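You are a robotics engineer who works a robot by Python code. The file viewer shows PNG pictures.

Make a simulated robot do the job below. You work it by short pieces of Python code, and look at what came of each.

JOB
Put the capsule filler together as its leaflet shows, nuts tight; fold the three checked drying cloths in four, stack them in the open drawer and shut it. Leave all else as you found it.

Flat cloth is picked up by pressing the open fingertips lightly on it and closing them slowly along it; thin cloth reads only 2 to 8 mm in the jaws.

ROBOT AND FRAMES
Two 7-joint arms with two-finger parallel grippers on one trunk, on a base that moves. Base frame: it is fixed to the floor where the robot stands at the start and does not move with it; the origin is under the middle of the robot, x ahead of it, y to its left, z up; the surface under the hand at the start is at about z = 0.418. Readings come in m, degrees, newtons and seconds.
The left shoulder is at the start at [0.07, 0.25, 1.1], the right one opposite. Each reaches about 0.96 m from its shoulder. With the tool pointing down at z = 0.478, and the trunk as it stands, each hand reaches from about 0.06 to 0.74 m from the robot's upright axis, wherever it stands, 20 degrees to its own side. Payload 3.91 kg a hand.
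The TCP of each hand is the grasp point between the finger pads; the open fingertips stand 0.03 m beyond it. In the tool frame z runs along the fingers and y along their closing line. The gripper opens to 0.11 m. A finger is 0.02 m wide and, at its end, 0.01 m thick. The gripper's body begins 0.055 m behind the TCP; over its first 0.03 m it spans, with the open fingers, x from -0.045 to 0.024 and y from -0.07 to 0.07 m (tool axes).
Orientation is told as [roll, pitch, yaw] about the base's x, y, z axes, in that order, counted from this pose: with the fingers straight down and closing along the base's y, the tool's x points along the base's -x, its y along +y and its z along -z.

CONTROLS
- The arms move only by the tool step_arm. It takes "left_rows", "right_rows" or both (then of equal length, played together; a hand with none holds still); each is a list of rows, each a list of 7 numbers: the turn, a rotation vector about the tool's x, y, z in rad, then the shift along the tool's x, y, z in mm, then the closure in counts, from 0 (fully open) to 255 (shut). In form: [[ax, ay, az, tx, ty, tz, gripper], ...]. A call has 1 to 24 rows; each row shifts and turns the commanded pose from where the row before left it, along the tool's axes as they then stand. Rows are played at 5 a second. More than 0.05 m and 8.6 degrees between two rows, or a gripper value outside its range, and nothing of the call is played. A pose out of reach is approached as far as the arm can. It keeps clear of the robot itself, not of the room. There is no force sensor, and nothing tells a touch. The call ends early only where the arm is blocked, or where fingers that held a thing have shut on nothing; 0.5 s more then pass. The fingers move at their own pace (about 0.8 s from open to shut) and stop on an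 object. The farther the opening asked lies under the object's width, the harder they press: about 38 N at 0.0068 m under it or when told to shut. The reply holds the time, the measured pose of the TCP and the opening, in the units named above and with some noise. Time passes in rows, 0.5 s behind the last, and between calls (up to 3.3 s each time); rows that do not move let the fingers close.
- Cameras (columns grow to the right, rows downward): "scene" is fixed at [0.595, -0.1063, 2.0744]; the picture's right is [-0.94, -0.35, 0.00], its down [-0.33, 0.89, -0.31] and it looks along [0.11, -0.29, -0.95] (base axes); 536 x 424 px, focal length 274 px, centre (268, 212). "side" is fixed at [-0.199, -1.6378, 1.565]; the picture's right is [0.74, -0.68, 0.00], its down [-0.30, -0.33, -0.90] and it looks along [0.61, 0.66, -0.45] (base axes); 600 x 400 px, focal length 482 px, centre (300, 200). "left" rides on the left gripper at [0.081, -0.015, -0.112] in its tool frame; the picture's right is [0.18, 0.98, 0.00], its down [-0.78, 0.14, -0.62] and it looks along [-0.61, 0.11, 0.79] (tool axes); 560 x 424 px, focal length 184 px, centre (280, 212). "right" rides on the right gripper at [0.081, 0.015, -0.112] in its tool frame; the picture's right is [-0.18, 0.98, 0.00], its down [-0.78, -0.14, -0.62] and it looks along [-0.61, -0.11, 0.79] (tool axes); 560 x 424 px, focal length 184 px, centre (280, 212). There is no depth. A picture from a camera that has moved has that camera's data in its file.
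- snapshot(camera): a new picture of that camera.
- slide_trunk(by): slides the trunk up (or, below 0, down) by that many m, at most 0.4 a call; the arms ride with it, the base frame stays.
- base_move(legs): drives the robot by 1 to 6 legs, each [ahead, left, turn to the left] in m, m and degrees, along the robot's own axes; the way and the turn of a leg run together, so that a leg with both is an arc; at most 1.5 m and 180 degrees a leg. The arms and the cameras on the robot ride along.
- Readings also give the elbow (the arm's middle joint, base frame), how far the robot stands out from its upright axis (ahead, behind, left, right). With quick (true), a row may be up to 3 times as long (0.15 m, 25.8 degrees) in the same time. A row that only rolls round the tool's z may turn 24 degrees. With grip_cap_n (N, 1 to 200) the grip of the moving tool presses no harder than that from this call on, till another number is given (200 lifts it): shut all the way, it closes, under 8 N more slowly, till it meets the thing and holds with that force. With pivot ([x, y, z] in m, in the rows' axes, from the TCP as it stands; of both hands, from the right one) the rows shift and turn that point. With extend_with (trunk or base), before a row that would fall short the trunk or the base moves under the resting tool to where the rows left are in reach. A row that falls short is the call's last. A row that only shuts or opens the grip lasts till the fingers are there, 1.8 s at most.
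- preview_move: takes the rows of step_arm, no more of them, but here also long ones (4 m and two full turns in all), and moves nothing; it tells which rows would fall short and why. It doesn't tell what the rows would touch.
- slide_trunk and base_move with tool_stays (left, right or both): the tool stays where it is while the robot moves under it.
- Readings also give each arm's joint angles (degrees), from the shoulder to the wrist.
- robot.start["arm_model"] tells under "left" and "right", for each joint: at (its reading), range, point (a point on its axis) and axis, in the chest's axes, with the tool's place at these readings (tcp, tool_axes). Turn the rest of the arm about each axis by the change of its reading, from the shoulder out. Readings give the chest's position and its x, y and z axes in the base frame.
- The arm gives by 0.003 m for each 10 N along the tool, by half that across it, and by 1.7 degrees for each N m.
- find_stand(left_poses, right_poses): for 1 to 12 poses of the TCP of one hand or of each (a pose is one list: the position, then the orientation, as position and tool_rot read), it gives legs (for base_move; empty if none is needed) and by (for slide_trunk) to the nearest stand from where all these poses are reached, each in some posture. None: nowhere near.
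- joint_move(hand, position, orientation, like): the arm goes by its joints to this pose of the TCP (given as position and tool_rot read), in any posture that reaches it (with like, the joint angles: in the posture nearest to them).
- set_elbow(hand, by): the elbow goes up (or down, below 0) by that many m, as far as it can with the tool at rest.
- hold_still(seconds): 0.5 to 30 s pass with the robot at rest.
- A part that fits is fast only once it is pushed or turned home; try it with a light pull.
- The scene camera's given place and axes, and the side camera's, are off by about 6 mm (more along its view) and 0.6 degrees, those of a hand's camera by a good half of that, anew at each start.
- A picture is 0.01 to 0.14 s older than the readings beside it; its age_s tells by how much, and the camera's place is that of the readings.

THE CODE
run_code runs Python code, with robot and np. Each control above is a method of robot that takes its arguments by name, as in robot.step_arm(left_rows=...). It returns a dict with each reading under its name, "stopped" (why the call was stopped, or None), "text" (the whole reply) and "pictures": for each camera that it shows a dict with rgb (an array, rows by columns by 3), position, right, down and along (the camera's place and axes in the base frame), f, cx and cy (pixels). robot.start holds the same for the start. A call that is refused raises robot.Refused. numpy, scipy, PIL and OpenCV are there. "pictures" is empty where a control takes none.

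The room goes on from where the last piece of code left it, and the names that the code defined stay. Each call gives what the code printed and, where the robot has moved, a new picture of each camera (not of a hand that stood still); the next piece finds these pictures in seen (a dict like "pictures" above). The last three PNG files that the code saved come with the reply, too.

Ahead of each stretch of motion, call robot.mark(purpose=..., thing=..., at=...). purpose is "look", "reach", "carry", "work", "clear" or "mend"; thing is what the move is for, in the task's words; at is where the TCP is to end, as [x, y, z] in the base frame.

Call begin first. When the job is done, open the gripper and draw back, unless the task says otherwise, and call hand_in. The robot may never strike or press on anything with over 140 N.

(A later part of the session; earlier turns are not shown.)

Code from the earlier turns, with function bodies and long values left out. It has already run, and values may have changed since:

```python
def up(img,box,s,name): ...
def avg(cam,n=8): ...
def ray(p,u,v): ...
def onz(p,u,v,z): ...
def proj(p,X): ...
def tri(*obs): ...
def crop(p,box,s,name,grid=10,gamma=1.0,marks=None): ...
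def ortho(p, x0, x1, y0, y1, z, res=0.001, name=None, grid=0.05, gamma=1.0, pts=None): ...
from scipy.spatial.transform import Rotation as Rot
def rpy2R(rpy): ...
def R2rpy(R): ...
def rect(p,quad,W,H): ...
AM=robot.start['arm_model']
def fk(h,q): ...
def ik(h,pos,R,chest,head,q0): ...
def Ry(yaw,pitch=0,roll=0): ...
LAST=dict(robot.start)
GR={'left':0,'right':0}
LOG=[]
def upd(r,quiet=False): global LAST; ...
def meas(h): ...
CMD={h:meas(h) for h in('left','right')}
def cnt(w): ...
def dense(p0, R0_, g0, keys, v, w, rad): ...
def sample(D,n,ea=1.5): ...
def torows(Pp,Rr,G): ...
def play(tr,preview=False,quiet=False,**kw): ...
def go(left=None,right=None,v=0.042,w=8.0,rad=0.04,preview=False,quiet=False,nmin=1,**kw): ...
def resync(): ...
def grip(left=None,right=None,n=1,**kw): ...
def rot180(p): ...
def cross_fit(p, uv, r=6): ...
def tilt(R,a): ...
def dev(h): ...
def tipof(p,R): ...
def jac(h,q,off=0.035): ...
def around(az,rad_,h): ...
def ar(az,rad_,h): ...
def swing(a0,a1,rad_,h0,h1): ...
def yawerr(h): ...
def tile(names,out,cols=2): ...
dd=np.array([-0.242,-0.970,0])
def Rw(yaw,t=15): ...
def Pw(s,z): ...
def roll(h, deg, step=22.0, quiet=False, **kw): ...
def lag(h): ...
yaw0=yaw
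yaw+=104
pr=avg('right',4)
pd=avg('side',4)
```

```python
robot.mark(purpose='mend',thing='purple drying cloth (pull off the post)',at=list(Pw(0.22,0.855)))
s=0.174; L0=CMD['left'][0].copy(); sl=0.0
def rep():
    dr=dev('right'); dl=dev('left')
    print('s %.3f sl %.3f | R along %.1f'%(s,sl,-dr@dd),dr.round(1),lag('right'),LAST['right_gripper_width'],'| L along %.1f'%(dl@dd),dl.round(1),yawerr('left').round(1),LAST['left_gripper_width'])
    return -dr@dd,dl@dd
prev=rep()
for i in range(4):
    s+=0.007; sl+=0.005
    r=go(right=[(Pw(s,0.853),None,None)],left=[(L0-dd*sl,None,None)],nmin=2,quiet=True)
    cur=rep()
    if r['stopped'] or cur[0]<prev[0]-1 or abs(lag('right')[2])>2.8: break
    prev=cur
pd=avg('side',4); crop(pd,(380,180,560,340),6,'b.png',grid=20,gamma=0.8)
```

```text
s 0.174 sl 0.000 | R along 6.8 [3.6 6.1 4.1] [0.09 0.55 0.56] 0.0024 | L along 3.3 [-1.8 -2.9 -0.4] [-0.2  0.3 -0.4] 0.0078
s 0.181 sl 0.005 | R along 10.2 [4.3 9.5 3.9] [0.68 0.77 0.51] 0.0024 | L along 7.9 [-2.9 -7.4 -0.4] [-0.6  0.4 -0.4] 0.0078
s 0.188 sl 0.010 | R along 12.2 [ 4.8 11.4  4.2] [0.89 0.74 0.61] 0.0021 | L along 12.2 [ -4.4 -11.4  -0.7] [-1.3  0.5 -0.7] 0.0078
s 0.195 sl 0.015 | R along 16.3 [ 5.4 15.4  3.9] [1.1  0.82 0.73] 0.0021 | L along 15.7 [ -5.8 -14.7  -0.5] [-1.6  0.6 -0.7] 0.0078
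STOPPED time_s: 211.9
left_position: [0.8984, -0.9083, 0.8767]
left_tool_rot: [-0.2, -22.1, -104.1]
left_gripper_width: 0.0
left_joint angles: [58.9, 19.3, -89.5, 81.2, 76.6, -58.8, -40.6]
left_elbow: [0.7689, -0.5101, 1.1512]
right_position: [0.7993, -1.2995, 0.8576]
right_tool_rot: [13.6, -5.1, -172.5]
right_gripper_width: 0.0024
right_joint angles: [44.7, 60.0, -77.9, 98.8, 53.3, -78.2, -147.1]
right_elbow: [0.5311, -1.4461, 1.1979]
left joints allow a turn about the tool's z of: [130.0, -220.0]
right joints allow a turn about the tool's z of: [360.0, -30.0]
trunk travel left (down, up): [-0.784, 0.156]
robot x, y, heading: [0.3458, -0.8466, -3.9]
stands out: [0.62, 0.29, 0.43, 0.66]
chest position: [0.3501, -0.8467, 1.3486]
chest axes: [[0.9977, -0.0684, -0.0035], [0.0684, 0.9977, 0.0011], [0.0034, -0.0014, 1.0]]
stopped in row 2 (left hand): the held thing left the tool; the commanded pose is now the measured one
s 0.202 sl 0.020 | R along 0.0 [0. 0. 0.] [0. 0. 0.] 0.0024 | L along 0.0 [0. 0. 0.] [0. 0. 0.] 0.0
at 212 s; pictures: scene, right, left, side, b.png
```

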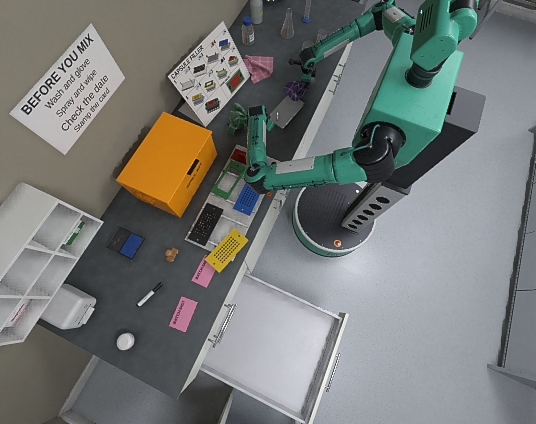

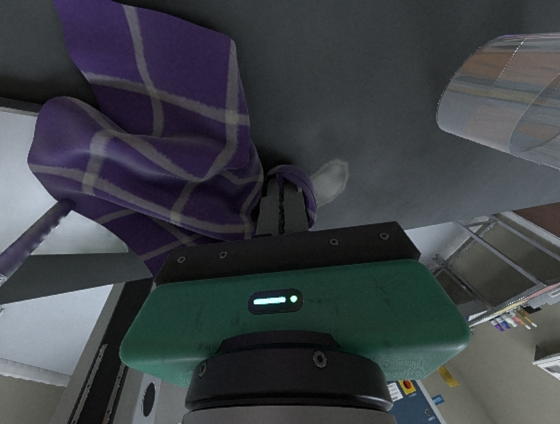

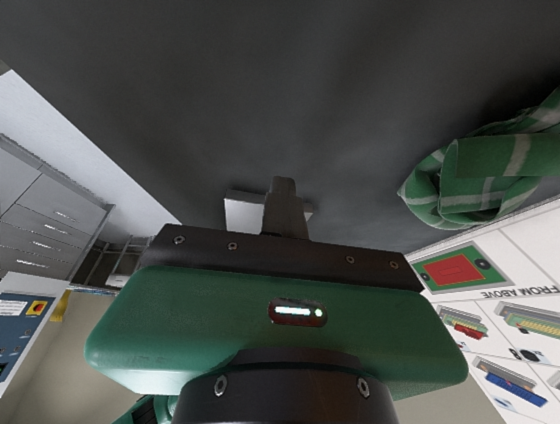

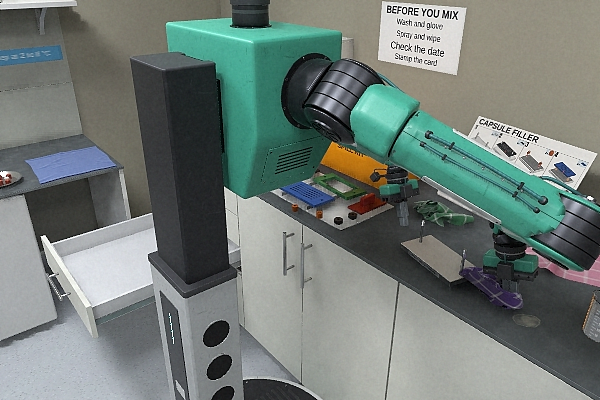

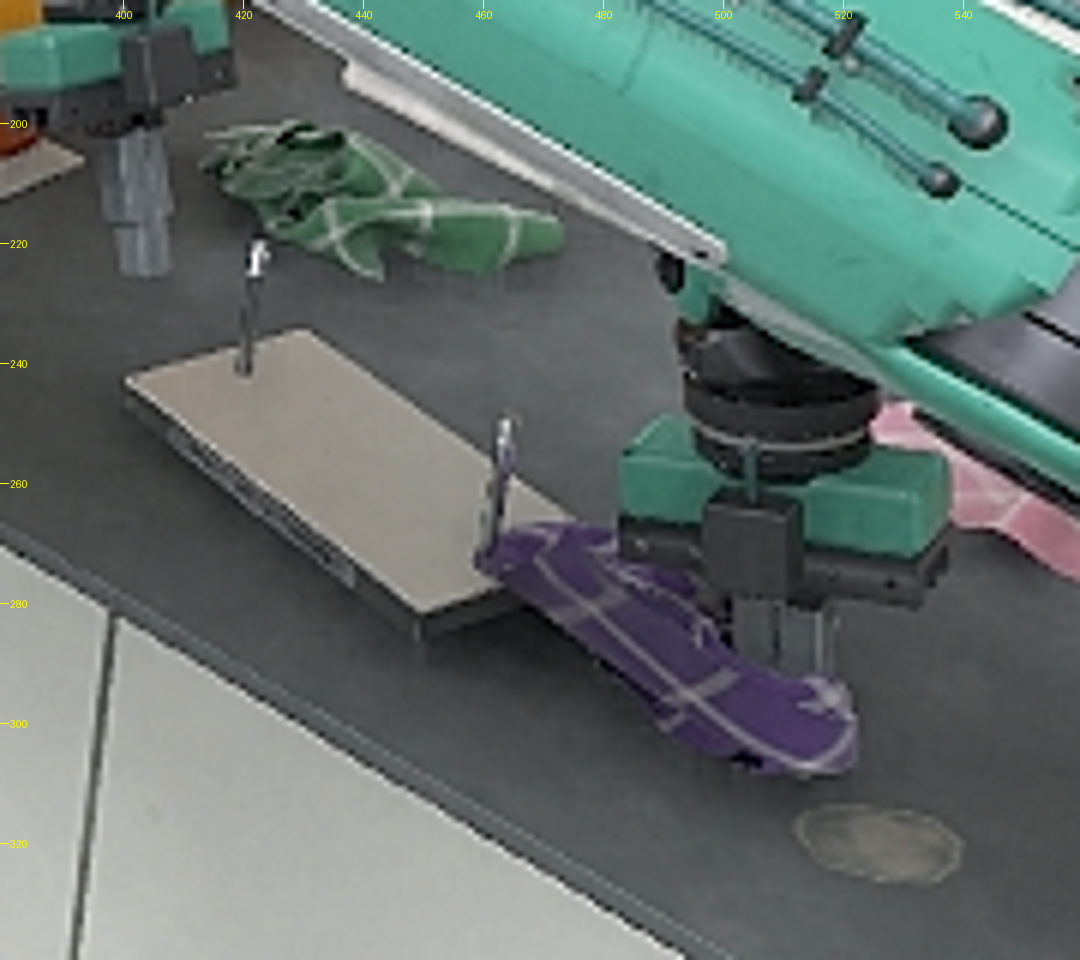

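```python
from scipy.optimize import least_squares
for l in LOG[-6:]: print(l['time_s'],l['left_joint angles'],l['right_joint angles'],l['left_position'],l['right_position'],l['chest position'])
qL=np.array(LOG[-2]['left_joint angles']); qR=np.array(LOG[-2]['right_joint angles'])
RR=Rw(188)
obsR=np.r_[1.8,9.3,-0.2,RR@np.array([1.01,0.27,0.17])]
obsL=np.r_[-4,-11.8,-0.1,-1.35,0.35,-0.3]
q0=np.array(AM['right']['at'])
def resp(h,q,c,F,off,arm=None):
    Jt,Jp=jac(h,q,off); W=np.r_[F,np.cross(arm,F) if arm is not None else np.zeros(3)]
    x=Jp@(c*(Jt.T@W)); return np.r_[x[:3]*1000,np.degrees(x[3:])]
def doc(c):
    Jt,Jp=jac('right',q0,0); C=Jp@np.diag(c)@Jp.T
    return np.diag(C)[:3]*1000,np.degrees(np.diag(C)[3:])
def f(x):
    c=np.exp(x[:7]); F=x[7]
    a=resp('right',qR,c,-dd*F,0.02,np.array([-0.016,0.004,0]))-obsR
    b=resp('left',qL,c,dd*F,0.015)-obsL
    w=np.array([1,1,1,8,8,8])
    return np.r_[a*w,b*w,(doc(c)[0][2]-0.3)*100,np.diff(x[:7])*0.3]
r=least_squares(f,np.r_[np.log([1e-3]*4+[3e-3]*3),20]); c=np.exp(r.x[:7])
print('K',(1/c).round(0),'F',r.x[7],'res',r.fun.round(1)); print(doc(c))
for h,q in(('right',qR),('left',qL)):
    for F in ([1,0,0],[0,1,0],[0,0,1]): print(h,F,resp(h,q,c,np.array(F,float),0.02).round(3), (jac(h,q,0.02)[0].T@np.r_[F,0,0,0]).round(2))
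```

```text
204.5 [59.1, 16.8, -90.0, 80.2, 75.9, -58.8, -39.0] [33.4, 57.7, -62.7, 98.5, 48.7, -83.0, -46.8] [0.892, -0.9287, 0.877] [0.8, -1.2976, 0.8546] [0.3506, -0.8459, 1.3488]
208.1 [59.0, 16.6, -90.0, 80.2, 76.0, -58.7, -39.1] [45.4, 56.5, -78.2, 99.0, 52.3, -80.7, -143.6] [0.8914, -0.9306, 0.8771] [0.8085, -1.2677, 0.8571] [0.3501, -0.846, 1.3489]
208.8 [58.9, 16.8, -89.8, 80.2, 76.2, -58.4, -39.4] [45.3, 57.1, -78.0, 99.0, 52.8, -79.9, -144.2] [0.8915, -0.9302, 0.8771] [0.8075, -1.2711, 0.8569] [0.3503, -0.8462, 1.3489]
209.6 [58.7, 17.2, -89.5, 80.4, 76.7, -58.1, -40.2] [45.1, 57.7, -77.9, 99.1, 52.9, -79.5, -144.6] [0.8912, -0.9294, 0.8768] [0.8063, -1.276, 0.8572] [0.3506, -0.8465, 1.3487]
210.3 [58.5, 17.5, -89.4, 80.6, 76.9, -57.9, -40.6] [45.0, 58.1, -77.8, 99.1, 53.2, -79.0, -144.8] [0.891, -0.9278, 0.877] [0.8052, -1.2787, 0.8569] [0.3507, -0.8465, 1.3487]
211.9 [58.9, 19.3, -89.5, 81.2, 76.6, -58.8, -40.6] [44.7, 60.0, -77.9, 98.8, 53.3, -78.2, -147.1] [0.8984, -0.9083, 0.8767] [0.7993, -1.2995, 0.8576] [0.3501, -0.8467, 1.3486]
K [ 993.  919. 3287. 7626.  178.  256.   28.] F 15.674387294349833 res [ 0.8  0.6 -0.8  2.  -1.3  0.3 -0.7  2.2  2.5  2.7  0.2 -0.4 -0.   0.
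 -0.4 -0.3  1.1 -0.1  0.7]
(array([0.4579, 0.7439, 0.3   ]), array([0.3159, 0.3367, 2.1125]))
right [1, 0, 0] [ 0.498  0.054  0.227 -0.002 -0.087  0.025] [ 0.51 -0.15  0.37 -0.08 -0.14  0.15  0.  ]
right [0, 1, 0] [ 0.054  0.644 -0.122  0.085  0.006  0.018] [-0.03 -0.64  0.01  0.41  0.15  0.14 -0.  ]
right [0, 0, 1] [ 0.217 -0.123  0.226 -0.017 -0.028 -0.004] [ 0.42  0.11  0.3   0.13 -0.03 -0.04  0.  ]
left [1, 0, 0] [ 0.525  0.186  0.191  0.003 -0.085  0.015] [ 0.49  0.3   0.28 -0.36 -0.16  0.09 -0.  ]
left [0, 1, 0] [ 0.183  0.592 -0.206  0.067 -0.004  0.019] [-0.03  0.64 -0.18 -0.25 -0.07 -0.18  0.  ]
left [0, 0, 1] [ 0.181 -0.206  0.332 -0.031 -0.021  0.001] [ 0.48 -0.16  0.39  0.21  0.05  0.06 -0.  ]
at 212 s; pictures: none, as the robot has not moved
```

```python
pr=avg('right',4); pl=avg('left',4); pd=avg('side',6); ps=avg('scene',6)
crop(pl,(200,160,340,250),8,'a.png',grid=10,gamma=0.8)
crop(pr,(0,80,180,300),5,'b.png',grid=10,gamma=0.8)
print('side post1 foot',onz(pd,419.8,241,0.833),'top',onz(pd,422.5,220.5,0.903))
print('side post2 foot',onz(pd,460.3,274,0.835),'top',onz(pd,463.3,250,0.903))
print('before: post1 foot',onz(pd,407.8,232,0.833),'post2 top',onz(pd,450.5,238.5,0.903))
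```

```text
side post1 foot [ 0.8716 -0.9901  0.833 ] top [ 0.8685 -0.9922  0.903 ]
side post2 foot [ 0.808  -1.1591  0.835 ] top [ 0.8138 -1.1529  0.903 ]
before: post1 foot [ 0.8887 -0.9354  0.833 ] post2 top [ 0.8398 -1.0999  0.903 ]
at 213 s; pictures: a.png, b.png
```

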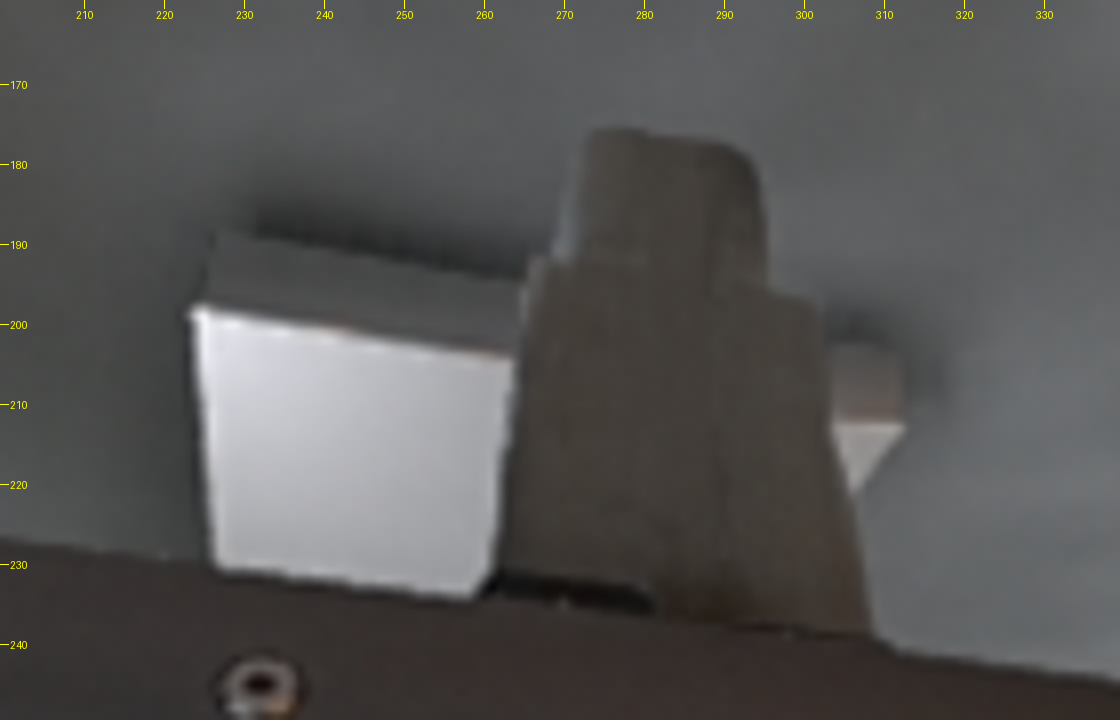

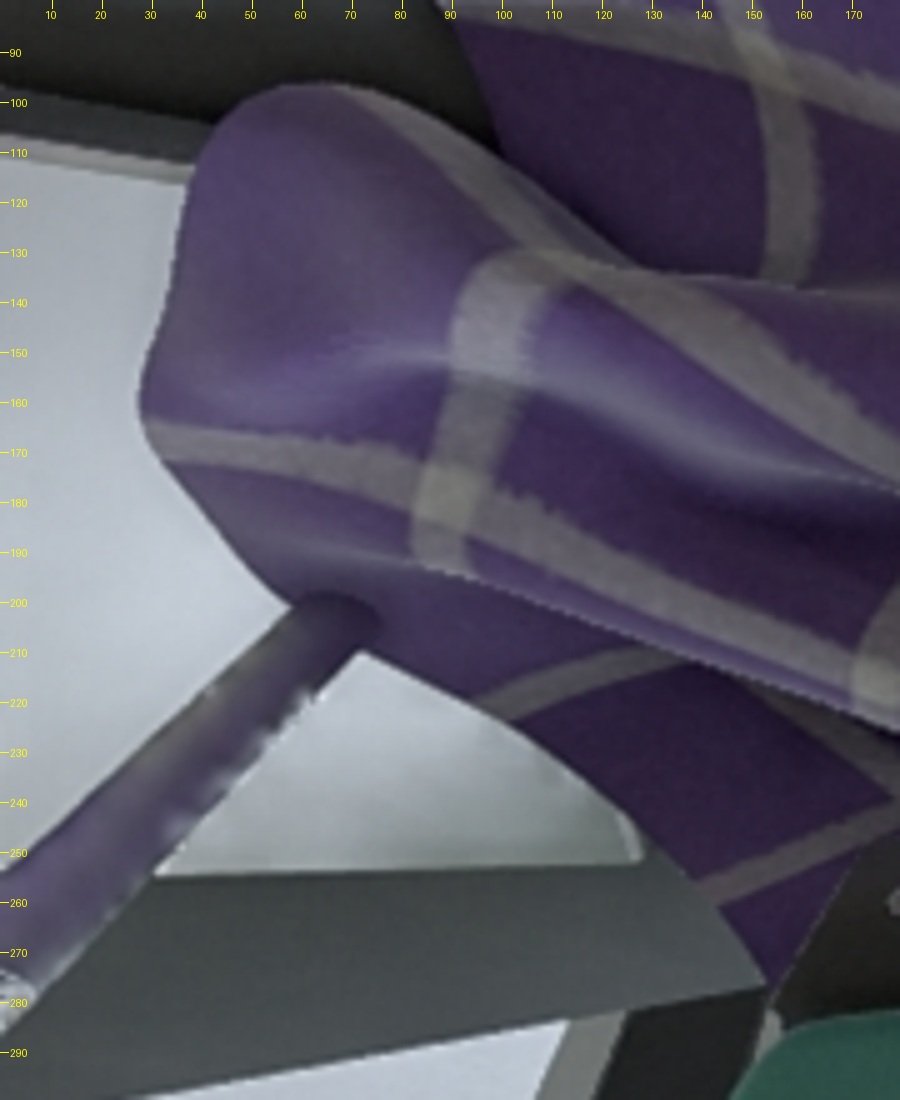

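```python
c1=onz(pl,223.5,198,0.833); c2=onz(pl,312.3,212.3,0.833); print(c1,c2,np.linalg.norm(c1-c2))
e=(c2-c1)/np.linalg.norm(c2-c1); a=np.array([e[1],-e[0],0]); print('axis',a,'post1',(c1+c2)/2+a*0.026)
print('post2',onz(pr,65,205,0.835))
ortho(pr,0.76,0.90,-1.24,-1.10,0.835,0.00015,'a.png',grid=0.02,gamma=0.7)
crop(pd,(440,240,500,300),14,'b.png',grid=10,gamma=0.8)
```

```text
[ 0.824  -0.9617  0.833 ] [ 0.929  -0.9906  0.833 ] 0.10890689612569153
axis [-0.2655 -0.9641  0.    ] post1 [ 0.8696 -1.0012  0.833 ]
post2 [ 0.8163 -1.1606  0.835 ]
at 213 s; pictures: a.png, b.png
```

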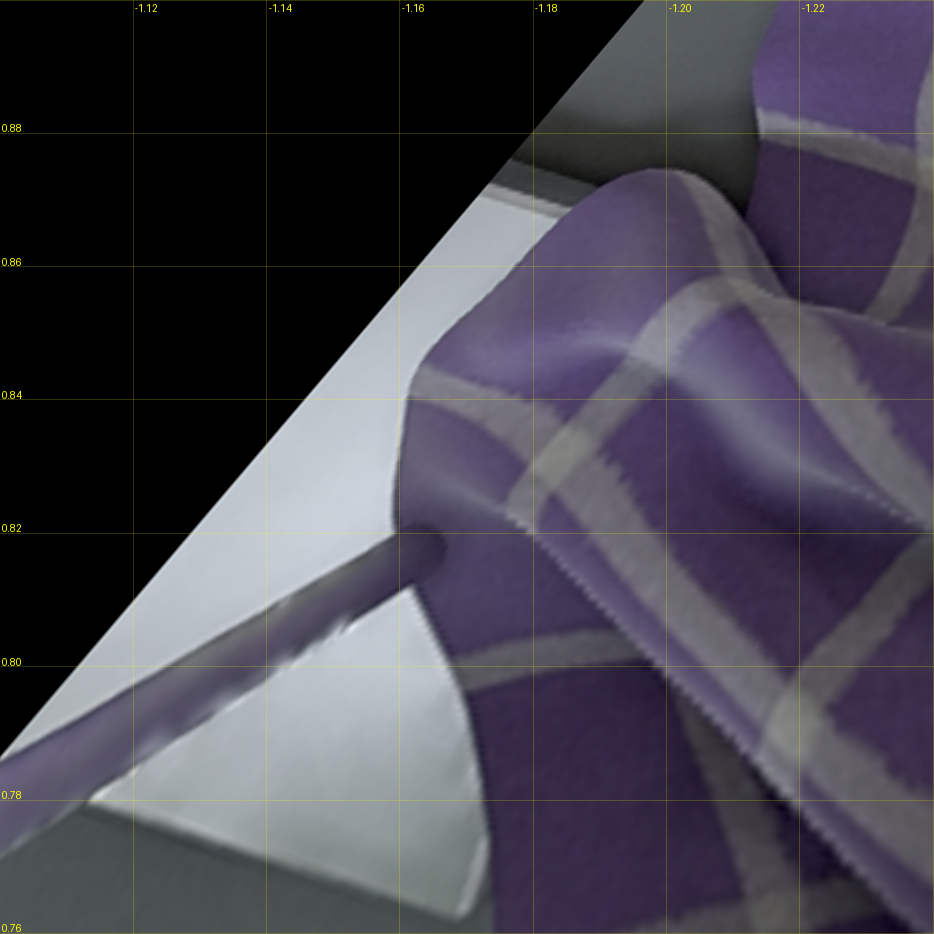

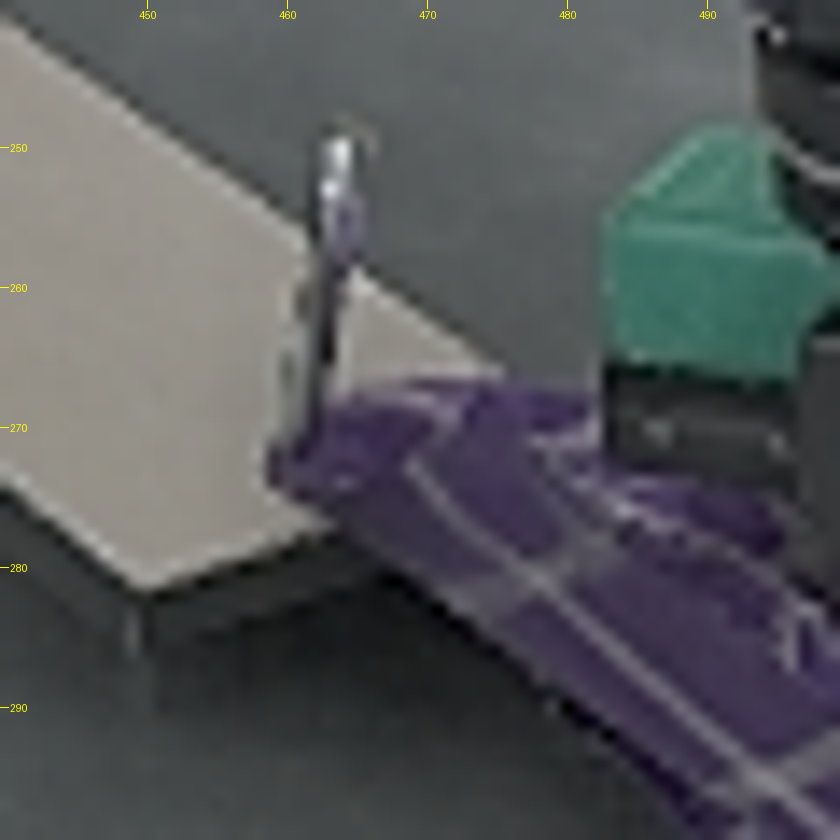

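```python
p1=np.array([0.871,-0.997,0]); RL=tilt(Ry(-104),10); print(RL[:,2])
def PL(post,gap,z): return post+dd*(0.014+gap+0.0055)+np.array([0,0,z])
GR['left']=255
robot.mark(purpose='mend',thing='filler base (block it at post 1)',at=list(PL(p1,0.012,0.871)))
go(left=[((0.890,-0.935,0.955),tilt(Ry(-104),-8),None),(PL(p1,0.016,0.955),RL,None),(PL(p1,0.012,0.871),None,None,0.03)],rad=0.03)
pl=avg('left',4); crop(pl,(160,80,400,250),5,'a.png',grid=20,gamma=0.8)
```

```text
[ 0.042   0.1685 -0.9848]
t 214.9 stopped None
  left [0.8627, -1.0275, 0.8702] [-0.1, 10.2, -104.0] 0.0 [64.7, -10.3, -102.0, 60.9, 66.7, -81.6, -22.3]
  right [0.7996, -1.299, 0.8576] [13.7, -5.0, -172.7] 0.0024 [44.7, 59.9, -77.8, 98.9, 53.2, -78.4, -146.7]
  err left [-0.7  0.1 -0.8] [0.22 0.05 0.02] rows 9
at 215 s; pictures: scene, left, side, a.png
```

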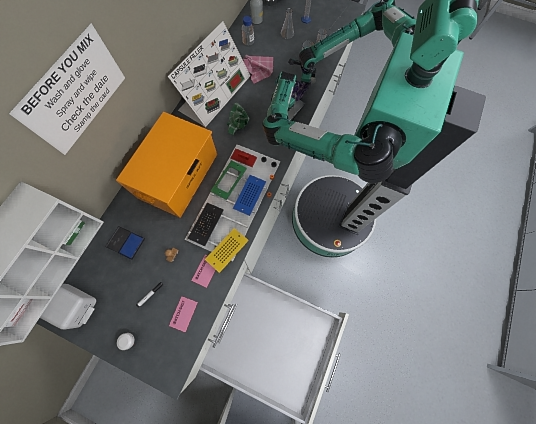

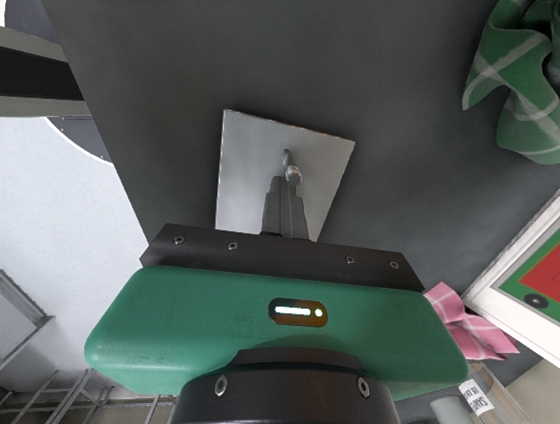

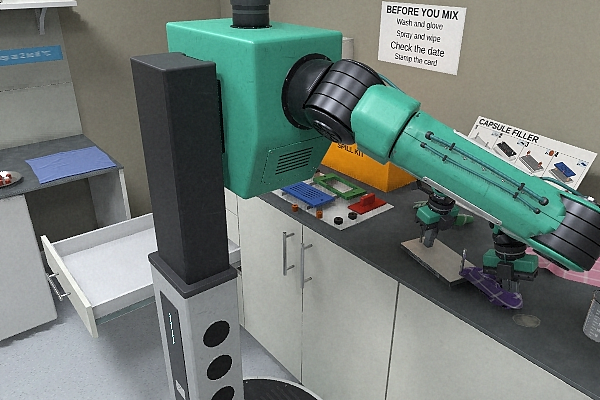

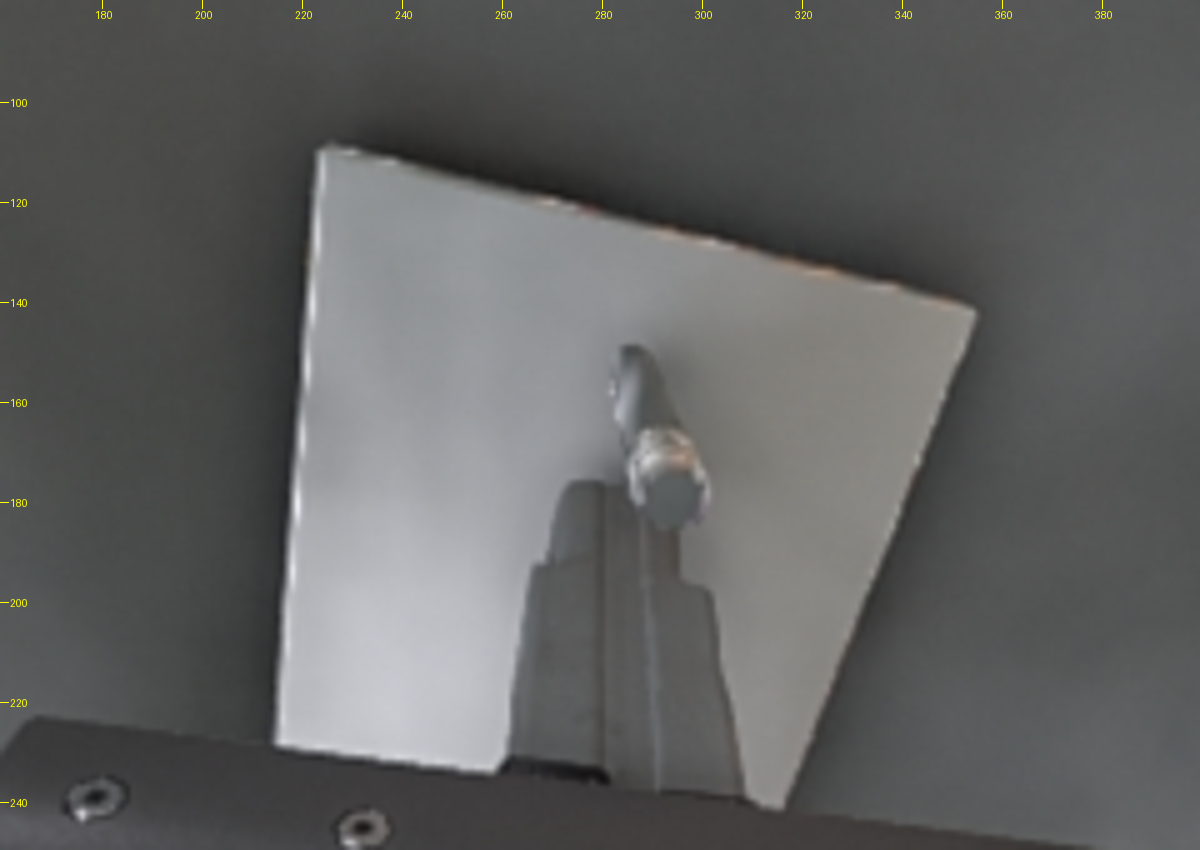

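```python
pf=onz(pl,286,152,0.833); tip=onz(pl,283,176,0.836); print(pf,tip,(tip-pf)@dd)
L1=CMD['left'][0]-dd*0.100; L1[2]=0.870
Rr=np.array([0.809,-1.228,0.859])
robot.mark(purpose='mend',thing='filler base (slide back and hold)',at=list(L1))
go(left=[(L1,None,None,0.02)],right=[(Rr,Rw(188),None,0.02)])
L1[2]=0.860
go(left=[(L1,None,None)],nmin=2)
pl=avg('left',4); crop(pl,(160,80,400,250),5,'a.png',grid=20,gamma=0.8)
pr=avg('right',4); crop(pr,(0,0,560,300),2.4,'b.png',grid=40,gamma=0.8)
```

```text
[ 0.8716 -0.9944  0.833 ] [ 0.8676 -1.0143  0.836 ] 0.02025741008473042
t 216.6 stopped None
  left [0.8852, -0.9347, 0.8715] [0.0, 9.2, -104.1] 0.0 [67.1, 3.2, -103.1, 74.0, 66.9, -79.1, -22.4]
  right [0.8095, -1.2262, 0.8577] [13.6, -5.4, -172.8] 0.0024 [45.6, 52.5, -78.3, 100.4, 51.4, -84.4, -139.9]
  err left [-2.4 -4.1  1.5] [-0.78  0.19 -0.1 ] rows 7
  err right [ 0.5  1.8 -1.3] [ 0.37 -0.12 -0.15] rows 7
t 217.3 stopped None
  left [0.8849, -0.9345, 0.8678] [0.1, 9.3, -104.1] 0.0 [66.6, 2.9, -103.2, 73.1, 66.7, -78.9, -22.8]
  right [0.8087, -1.2256, 0.8586] [13.6, -5.3, -172.8] 0.0024 [45.5, 52.5, -78.3, 100.2, 51.4, -84.3, -140.0]
  err left [-2.7 -3.9  7.8] [-0.7   0.07 -0.12] rows 2
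at 217 s; pictures: scene, right, left, side, a.png, b.png
```

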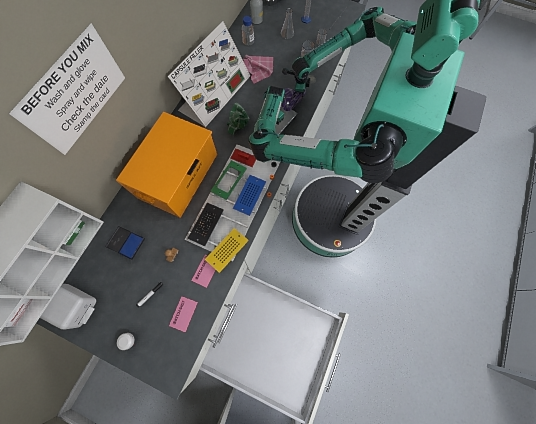

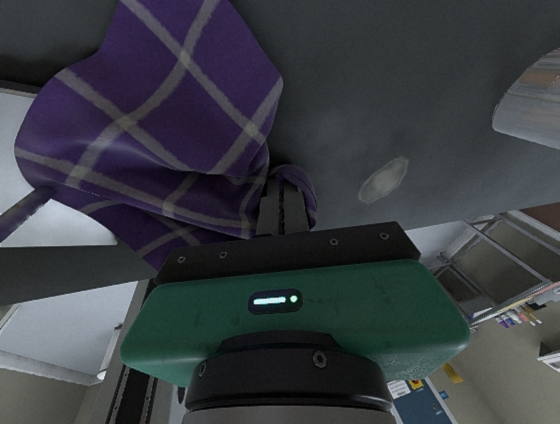

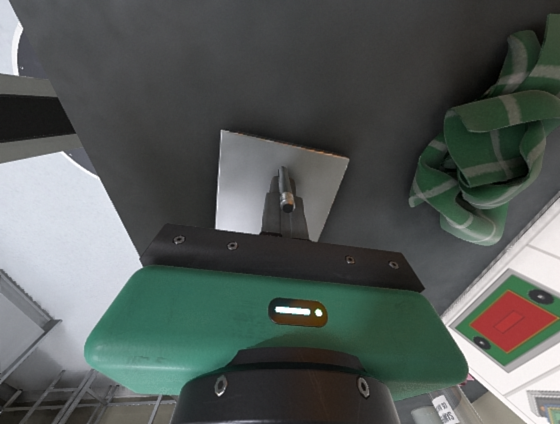

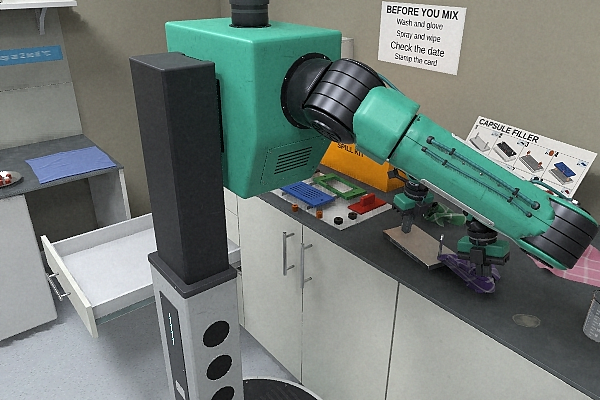

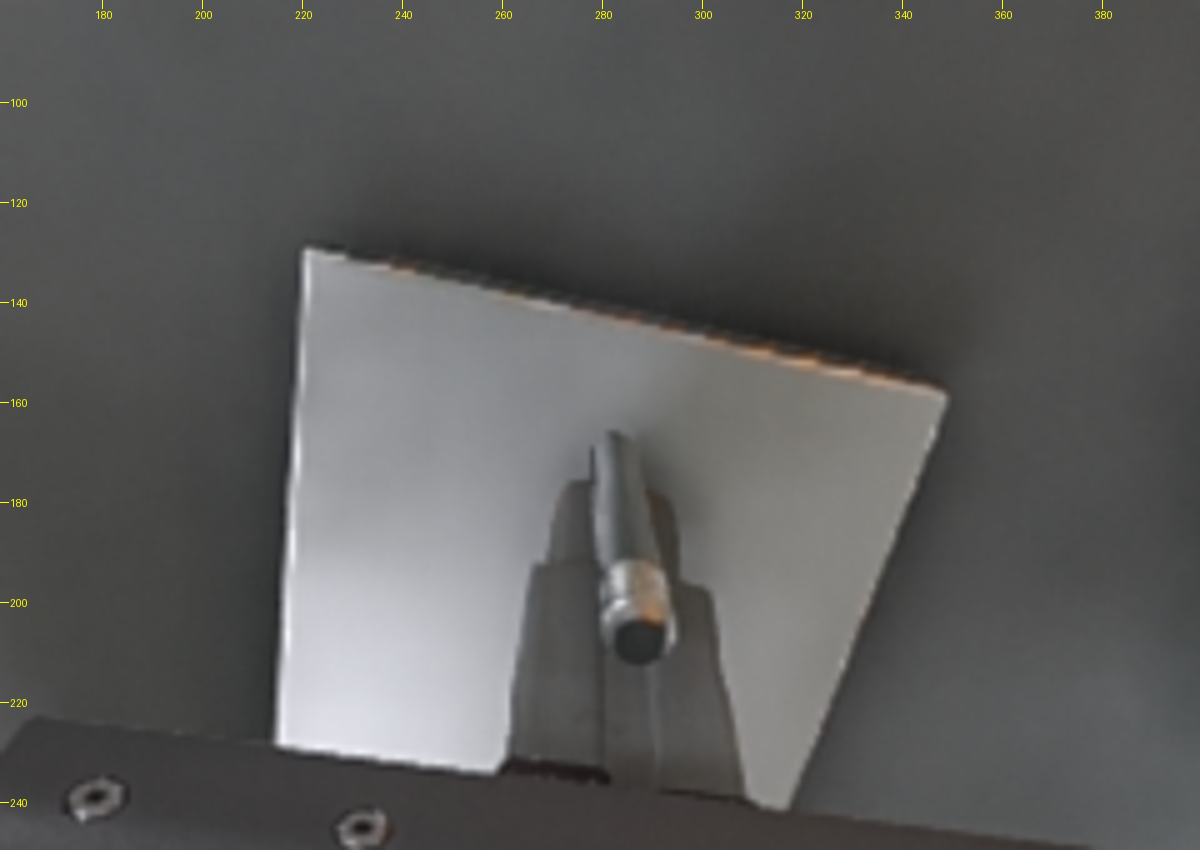

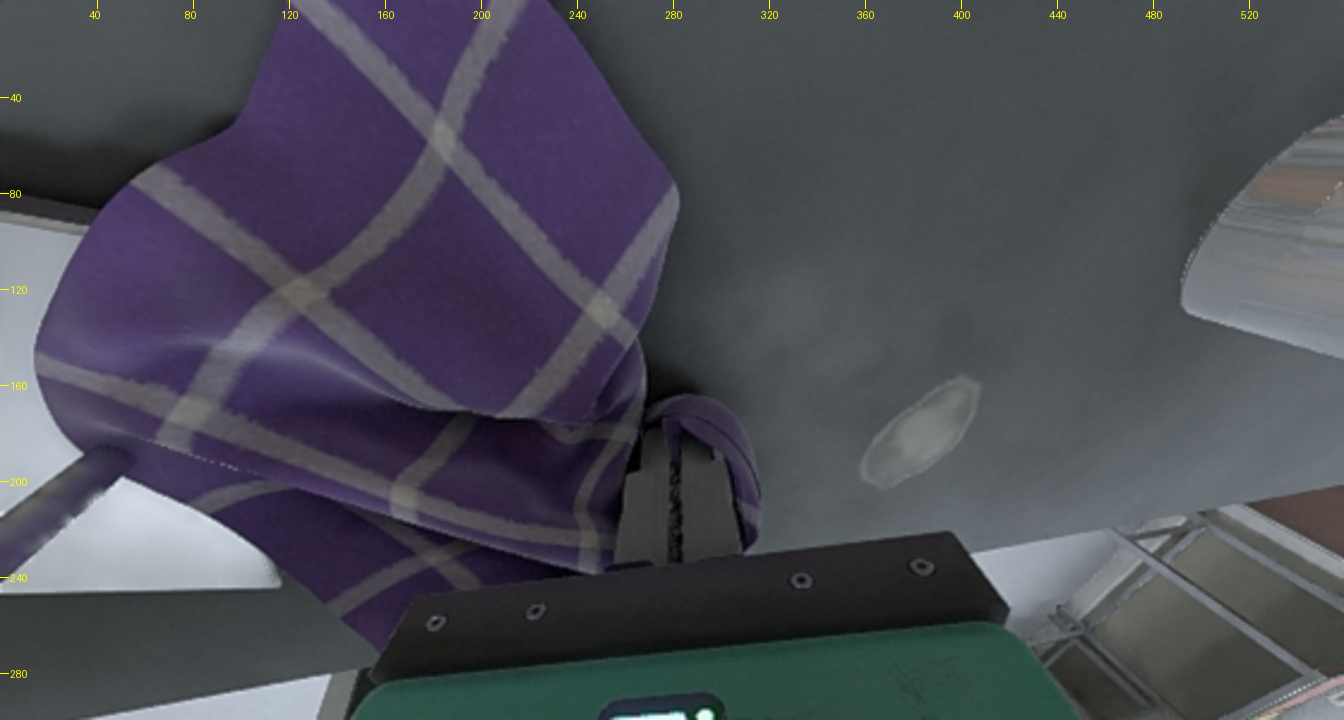

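```python
robot.mark(purpose='mend',thing='purple drying cloth (pull off the post)',at=list(Rr+dd*0.06))
s=0; sl=0
def step(ds,dl,n=2):
    global s,sl
    s+=ds; sl+=dl
    r=go(right=[(Rr+dd*s+np.array([0,0,0.09*s]),None,None)],left=[(L1-dd*sl-np.array([0,0,0.35*sl]),None,None)],nmin=n,quiet=True)
    return r,rep()
prev=rep()
for ds,dl in ((0.022,0.010),(0.010,0.006),(0.009,0.006),(0.008,0.005),(0.008,0.005)):
    r,cur=step(ds,dl,3 if ds>0.02 else 2)
    if r['stopped'] or cur[0]<prev[0]-1 or abs(lag('right')[2])>2.1: break
    prev=cur
pr=avg('right',4); crop(pr,(0,0,560,300),2.4,'a.png',grid=40,gamma=0.8)
pd=avg('side',4); crop(pd,(380,180,560,340),6,'b.png',grid=20,gamma=0.8)
```

```text
s 0.000 sl 0.000 | R along 2.3 [-0.3  2.4 -0.4] [0.36 0.23 0.18] 0.0024 | L along 4.5 [-2.7 -3.9  7.8] [-0.7  0.1 -0.1] 0.0
s 0.022 sl 0.010 | R along 7.0 [ 1.9  6.7 -0.9] [0.39 0.45 0.54] 0.0024 | L along 13.7 [ -4.2 -13.   11.4] [-2.3  0.5 -0.4] 0.0
s 0.032 sl 0.016 | R along 11.6 [ 2.5 11.3 -0.8] [0.7  0.62 0.68] 0.0024 | L along 18.7 [ -5.5 -17.9  13.3] [-3.3  0.5 -0.5] 0.0
s 0.041 sl 0.022 | R along 15.5 [ 3.5 15.1 -0.2] [1.02 0.75 1.02] 0.0024 | L along 24.3 [ -7.  -23.3  15.4] [-4.1  0.6 -0.8] 0.0
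s 0.049 sl 0.027 | R along 19.4 [ 4.7 18.8 -0. ] [1.44 0.9  1.26] 0.0024 | L along 28.7 [ -8.  -27.6  17.1] [-4.5  0.6 -0.9] 0.0
STOPPED time_s: 222.0
left_position: [0.8843, -0.9353, 0.8696]
left_tool_rot: [0.6, 2.6, -105.0]
left_gripper_width: 0.0
left_joint angles: [65.6, 6.3, -100.5, 76.6, 66.4, -74.6, -24.5]
left_elbow: [0.7959, -0.6, 1.1801]
right_position: [0.8035, -1.2516, 0.8639]
right_tool_rot: [11.8, -4.1, -174.2]
right_gripper_width: 0.0024
right_joint angles: [44.6, 56.9, -76.8, 101.6, 53.2, -80.8, -141.3]
right_elbow: [0.5439, -1.434, 1.185]
left joints allow a turn about the tool's z of: [150.0, -230.0]
right joints allow a turn about the tool's z of: [360.0, -30.0]
trunk travel left (down, up): [-0.785, 0.155]
robot x, y, heading: [0.3458, -0.8462, -3.9]
stands out: [0.6, 0.29, 0.35, 0.65]
chest position: [0.3518, -0.8461, 1.3486]
chest axes: [[0.9977, -0.0676, -0.0046], [0.0676, 0.9977, 0.0006], [0.0046, -0.0009, 1.0]]
stopped in row 2 (left hand): the arm was blocked; the commanded pose is now the measured one
s 0.057 sl 0.032 | R along 0.0 [0. 0. 0.] [0. 0. 0.] 0.0024 | L along 0.0 [0. 0. 0.] [0. 0. 0.] 0.0
at 222 s; pictures: scene, right, left, side, a.png, b.png
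```

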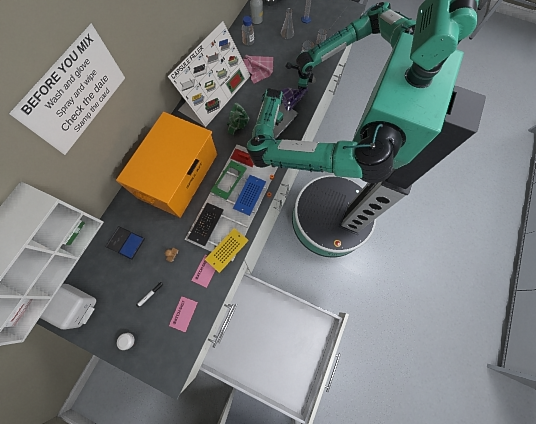

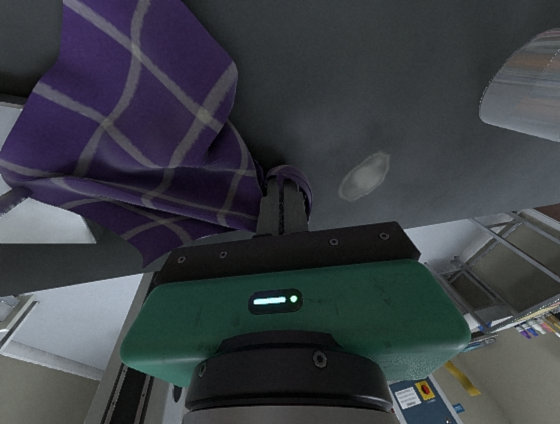

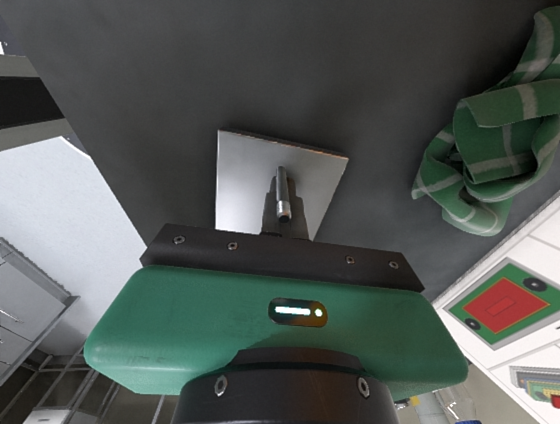

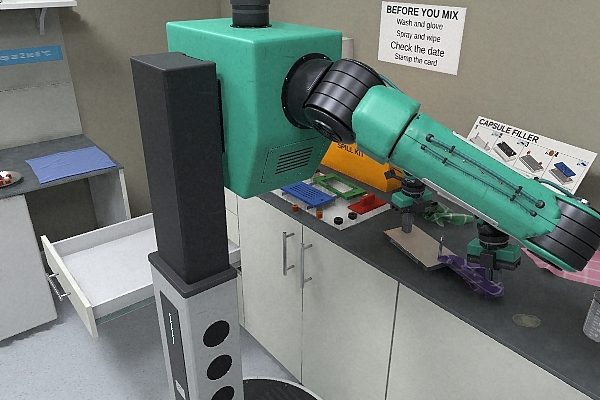

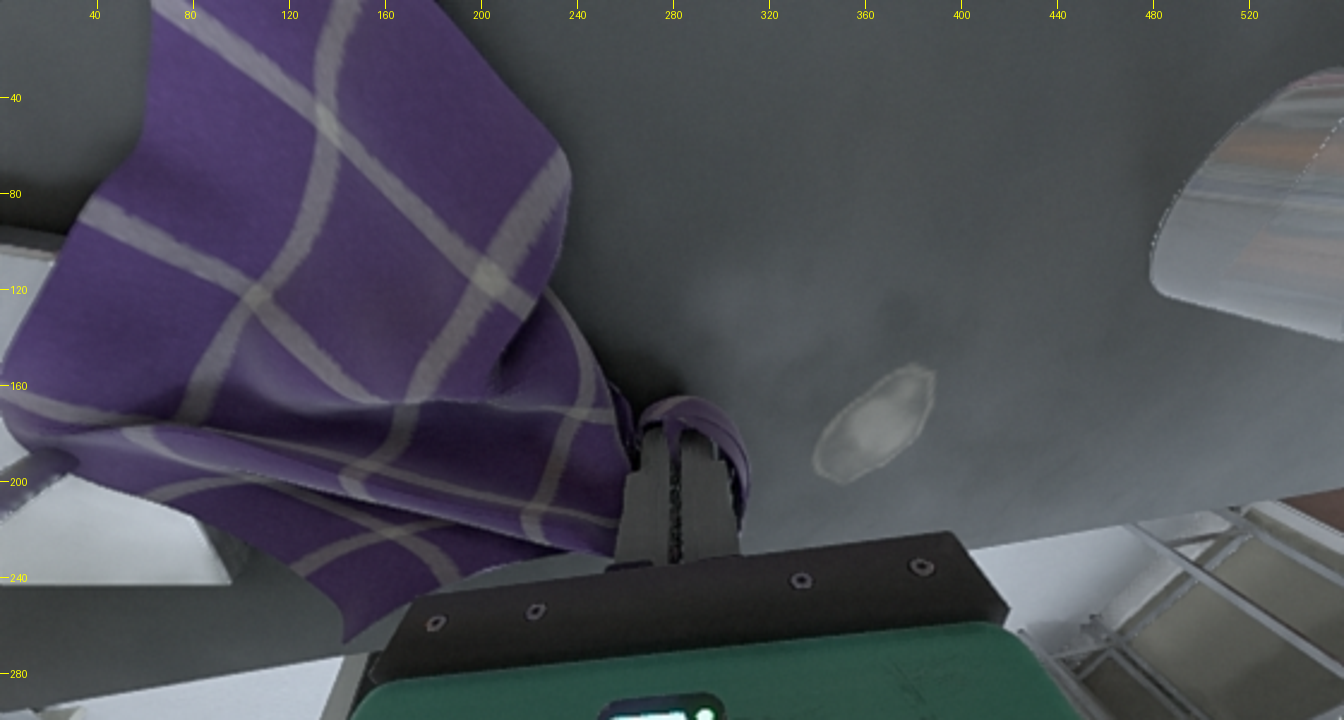

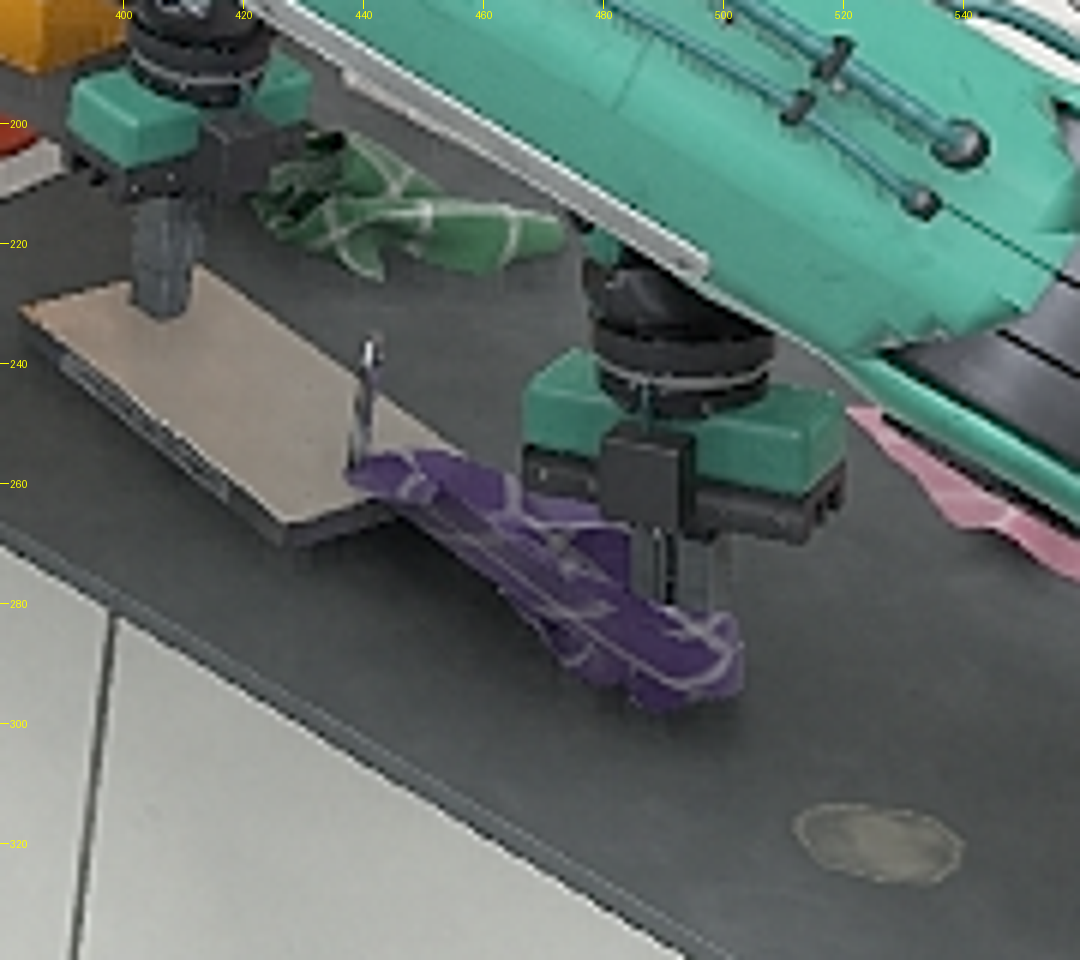

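```python
L1=np.array([0.8843,-0.9353,0.868])-dd*0.008; L1[2]=0.849
go(left=[(L1,tilt(Ry(-104.5),13),None)],nmin=3,quiet=True)
Rr=meas('right')[0].copy(); Rr[2]=0.861; s=0; sl=0
def step(ds,n=2):
    global s
    s+=ds
    r=go(right=[(Rr+dd*s+np.array([0,0,0.04*s]),Rw(188),None)],nmin=n,quiet=True)
    return r,rep()
prev=rep()
for ds in (0.022,0.014,0.012,0.010,0.009,0.008):
    r,cur=step(ds,3 if ds>0.02 else 2)
    if r['stopped'] or cur[0]<prev[0]-1 or abs(lag('right')[2])>2.15 or cur[0]>32: break
    prev=cur
pr=avg('right',4); crop(pr,(0,0,560,300),2.4,'a.png',grid=40,gamma=0.8)
pd=avg('side',4); crop(pd,(380,180,560,340),6,'b.png',grid=20,gamma=0.8)
```

```text
s 0.000 sl 0.000 | R along -1.8 [-2.6 -1.2  0.3] [0.21 0.27 0.16] 0.0024 | L along 12.8 [ -2.7 -12.6  19.1] [-0.4 -0.3 -0.3] 0.0
s 0.022 sl 0.000 | R along -8.5 [-1.3 -8.5  0.4] [-0.69  0.06 -0.38] 0.0024 | L along 12.7 [ -2.6 -12.5  19.1] [-0.6 -0.2 -0.4] 0.0
at 225 s; pictures: scene, right, left, side, a.png, b.png
```

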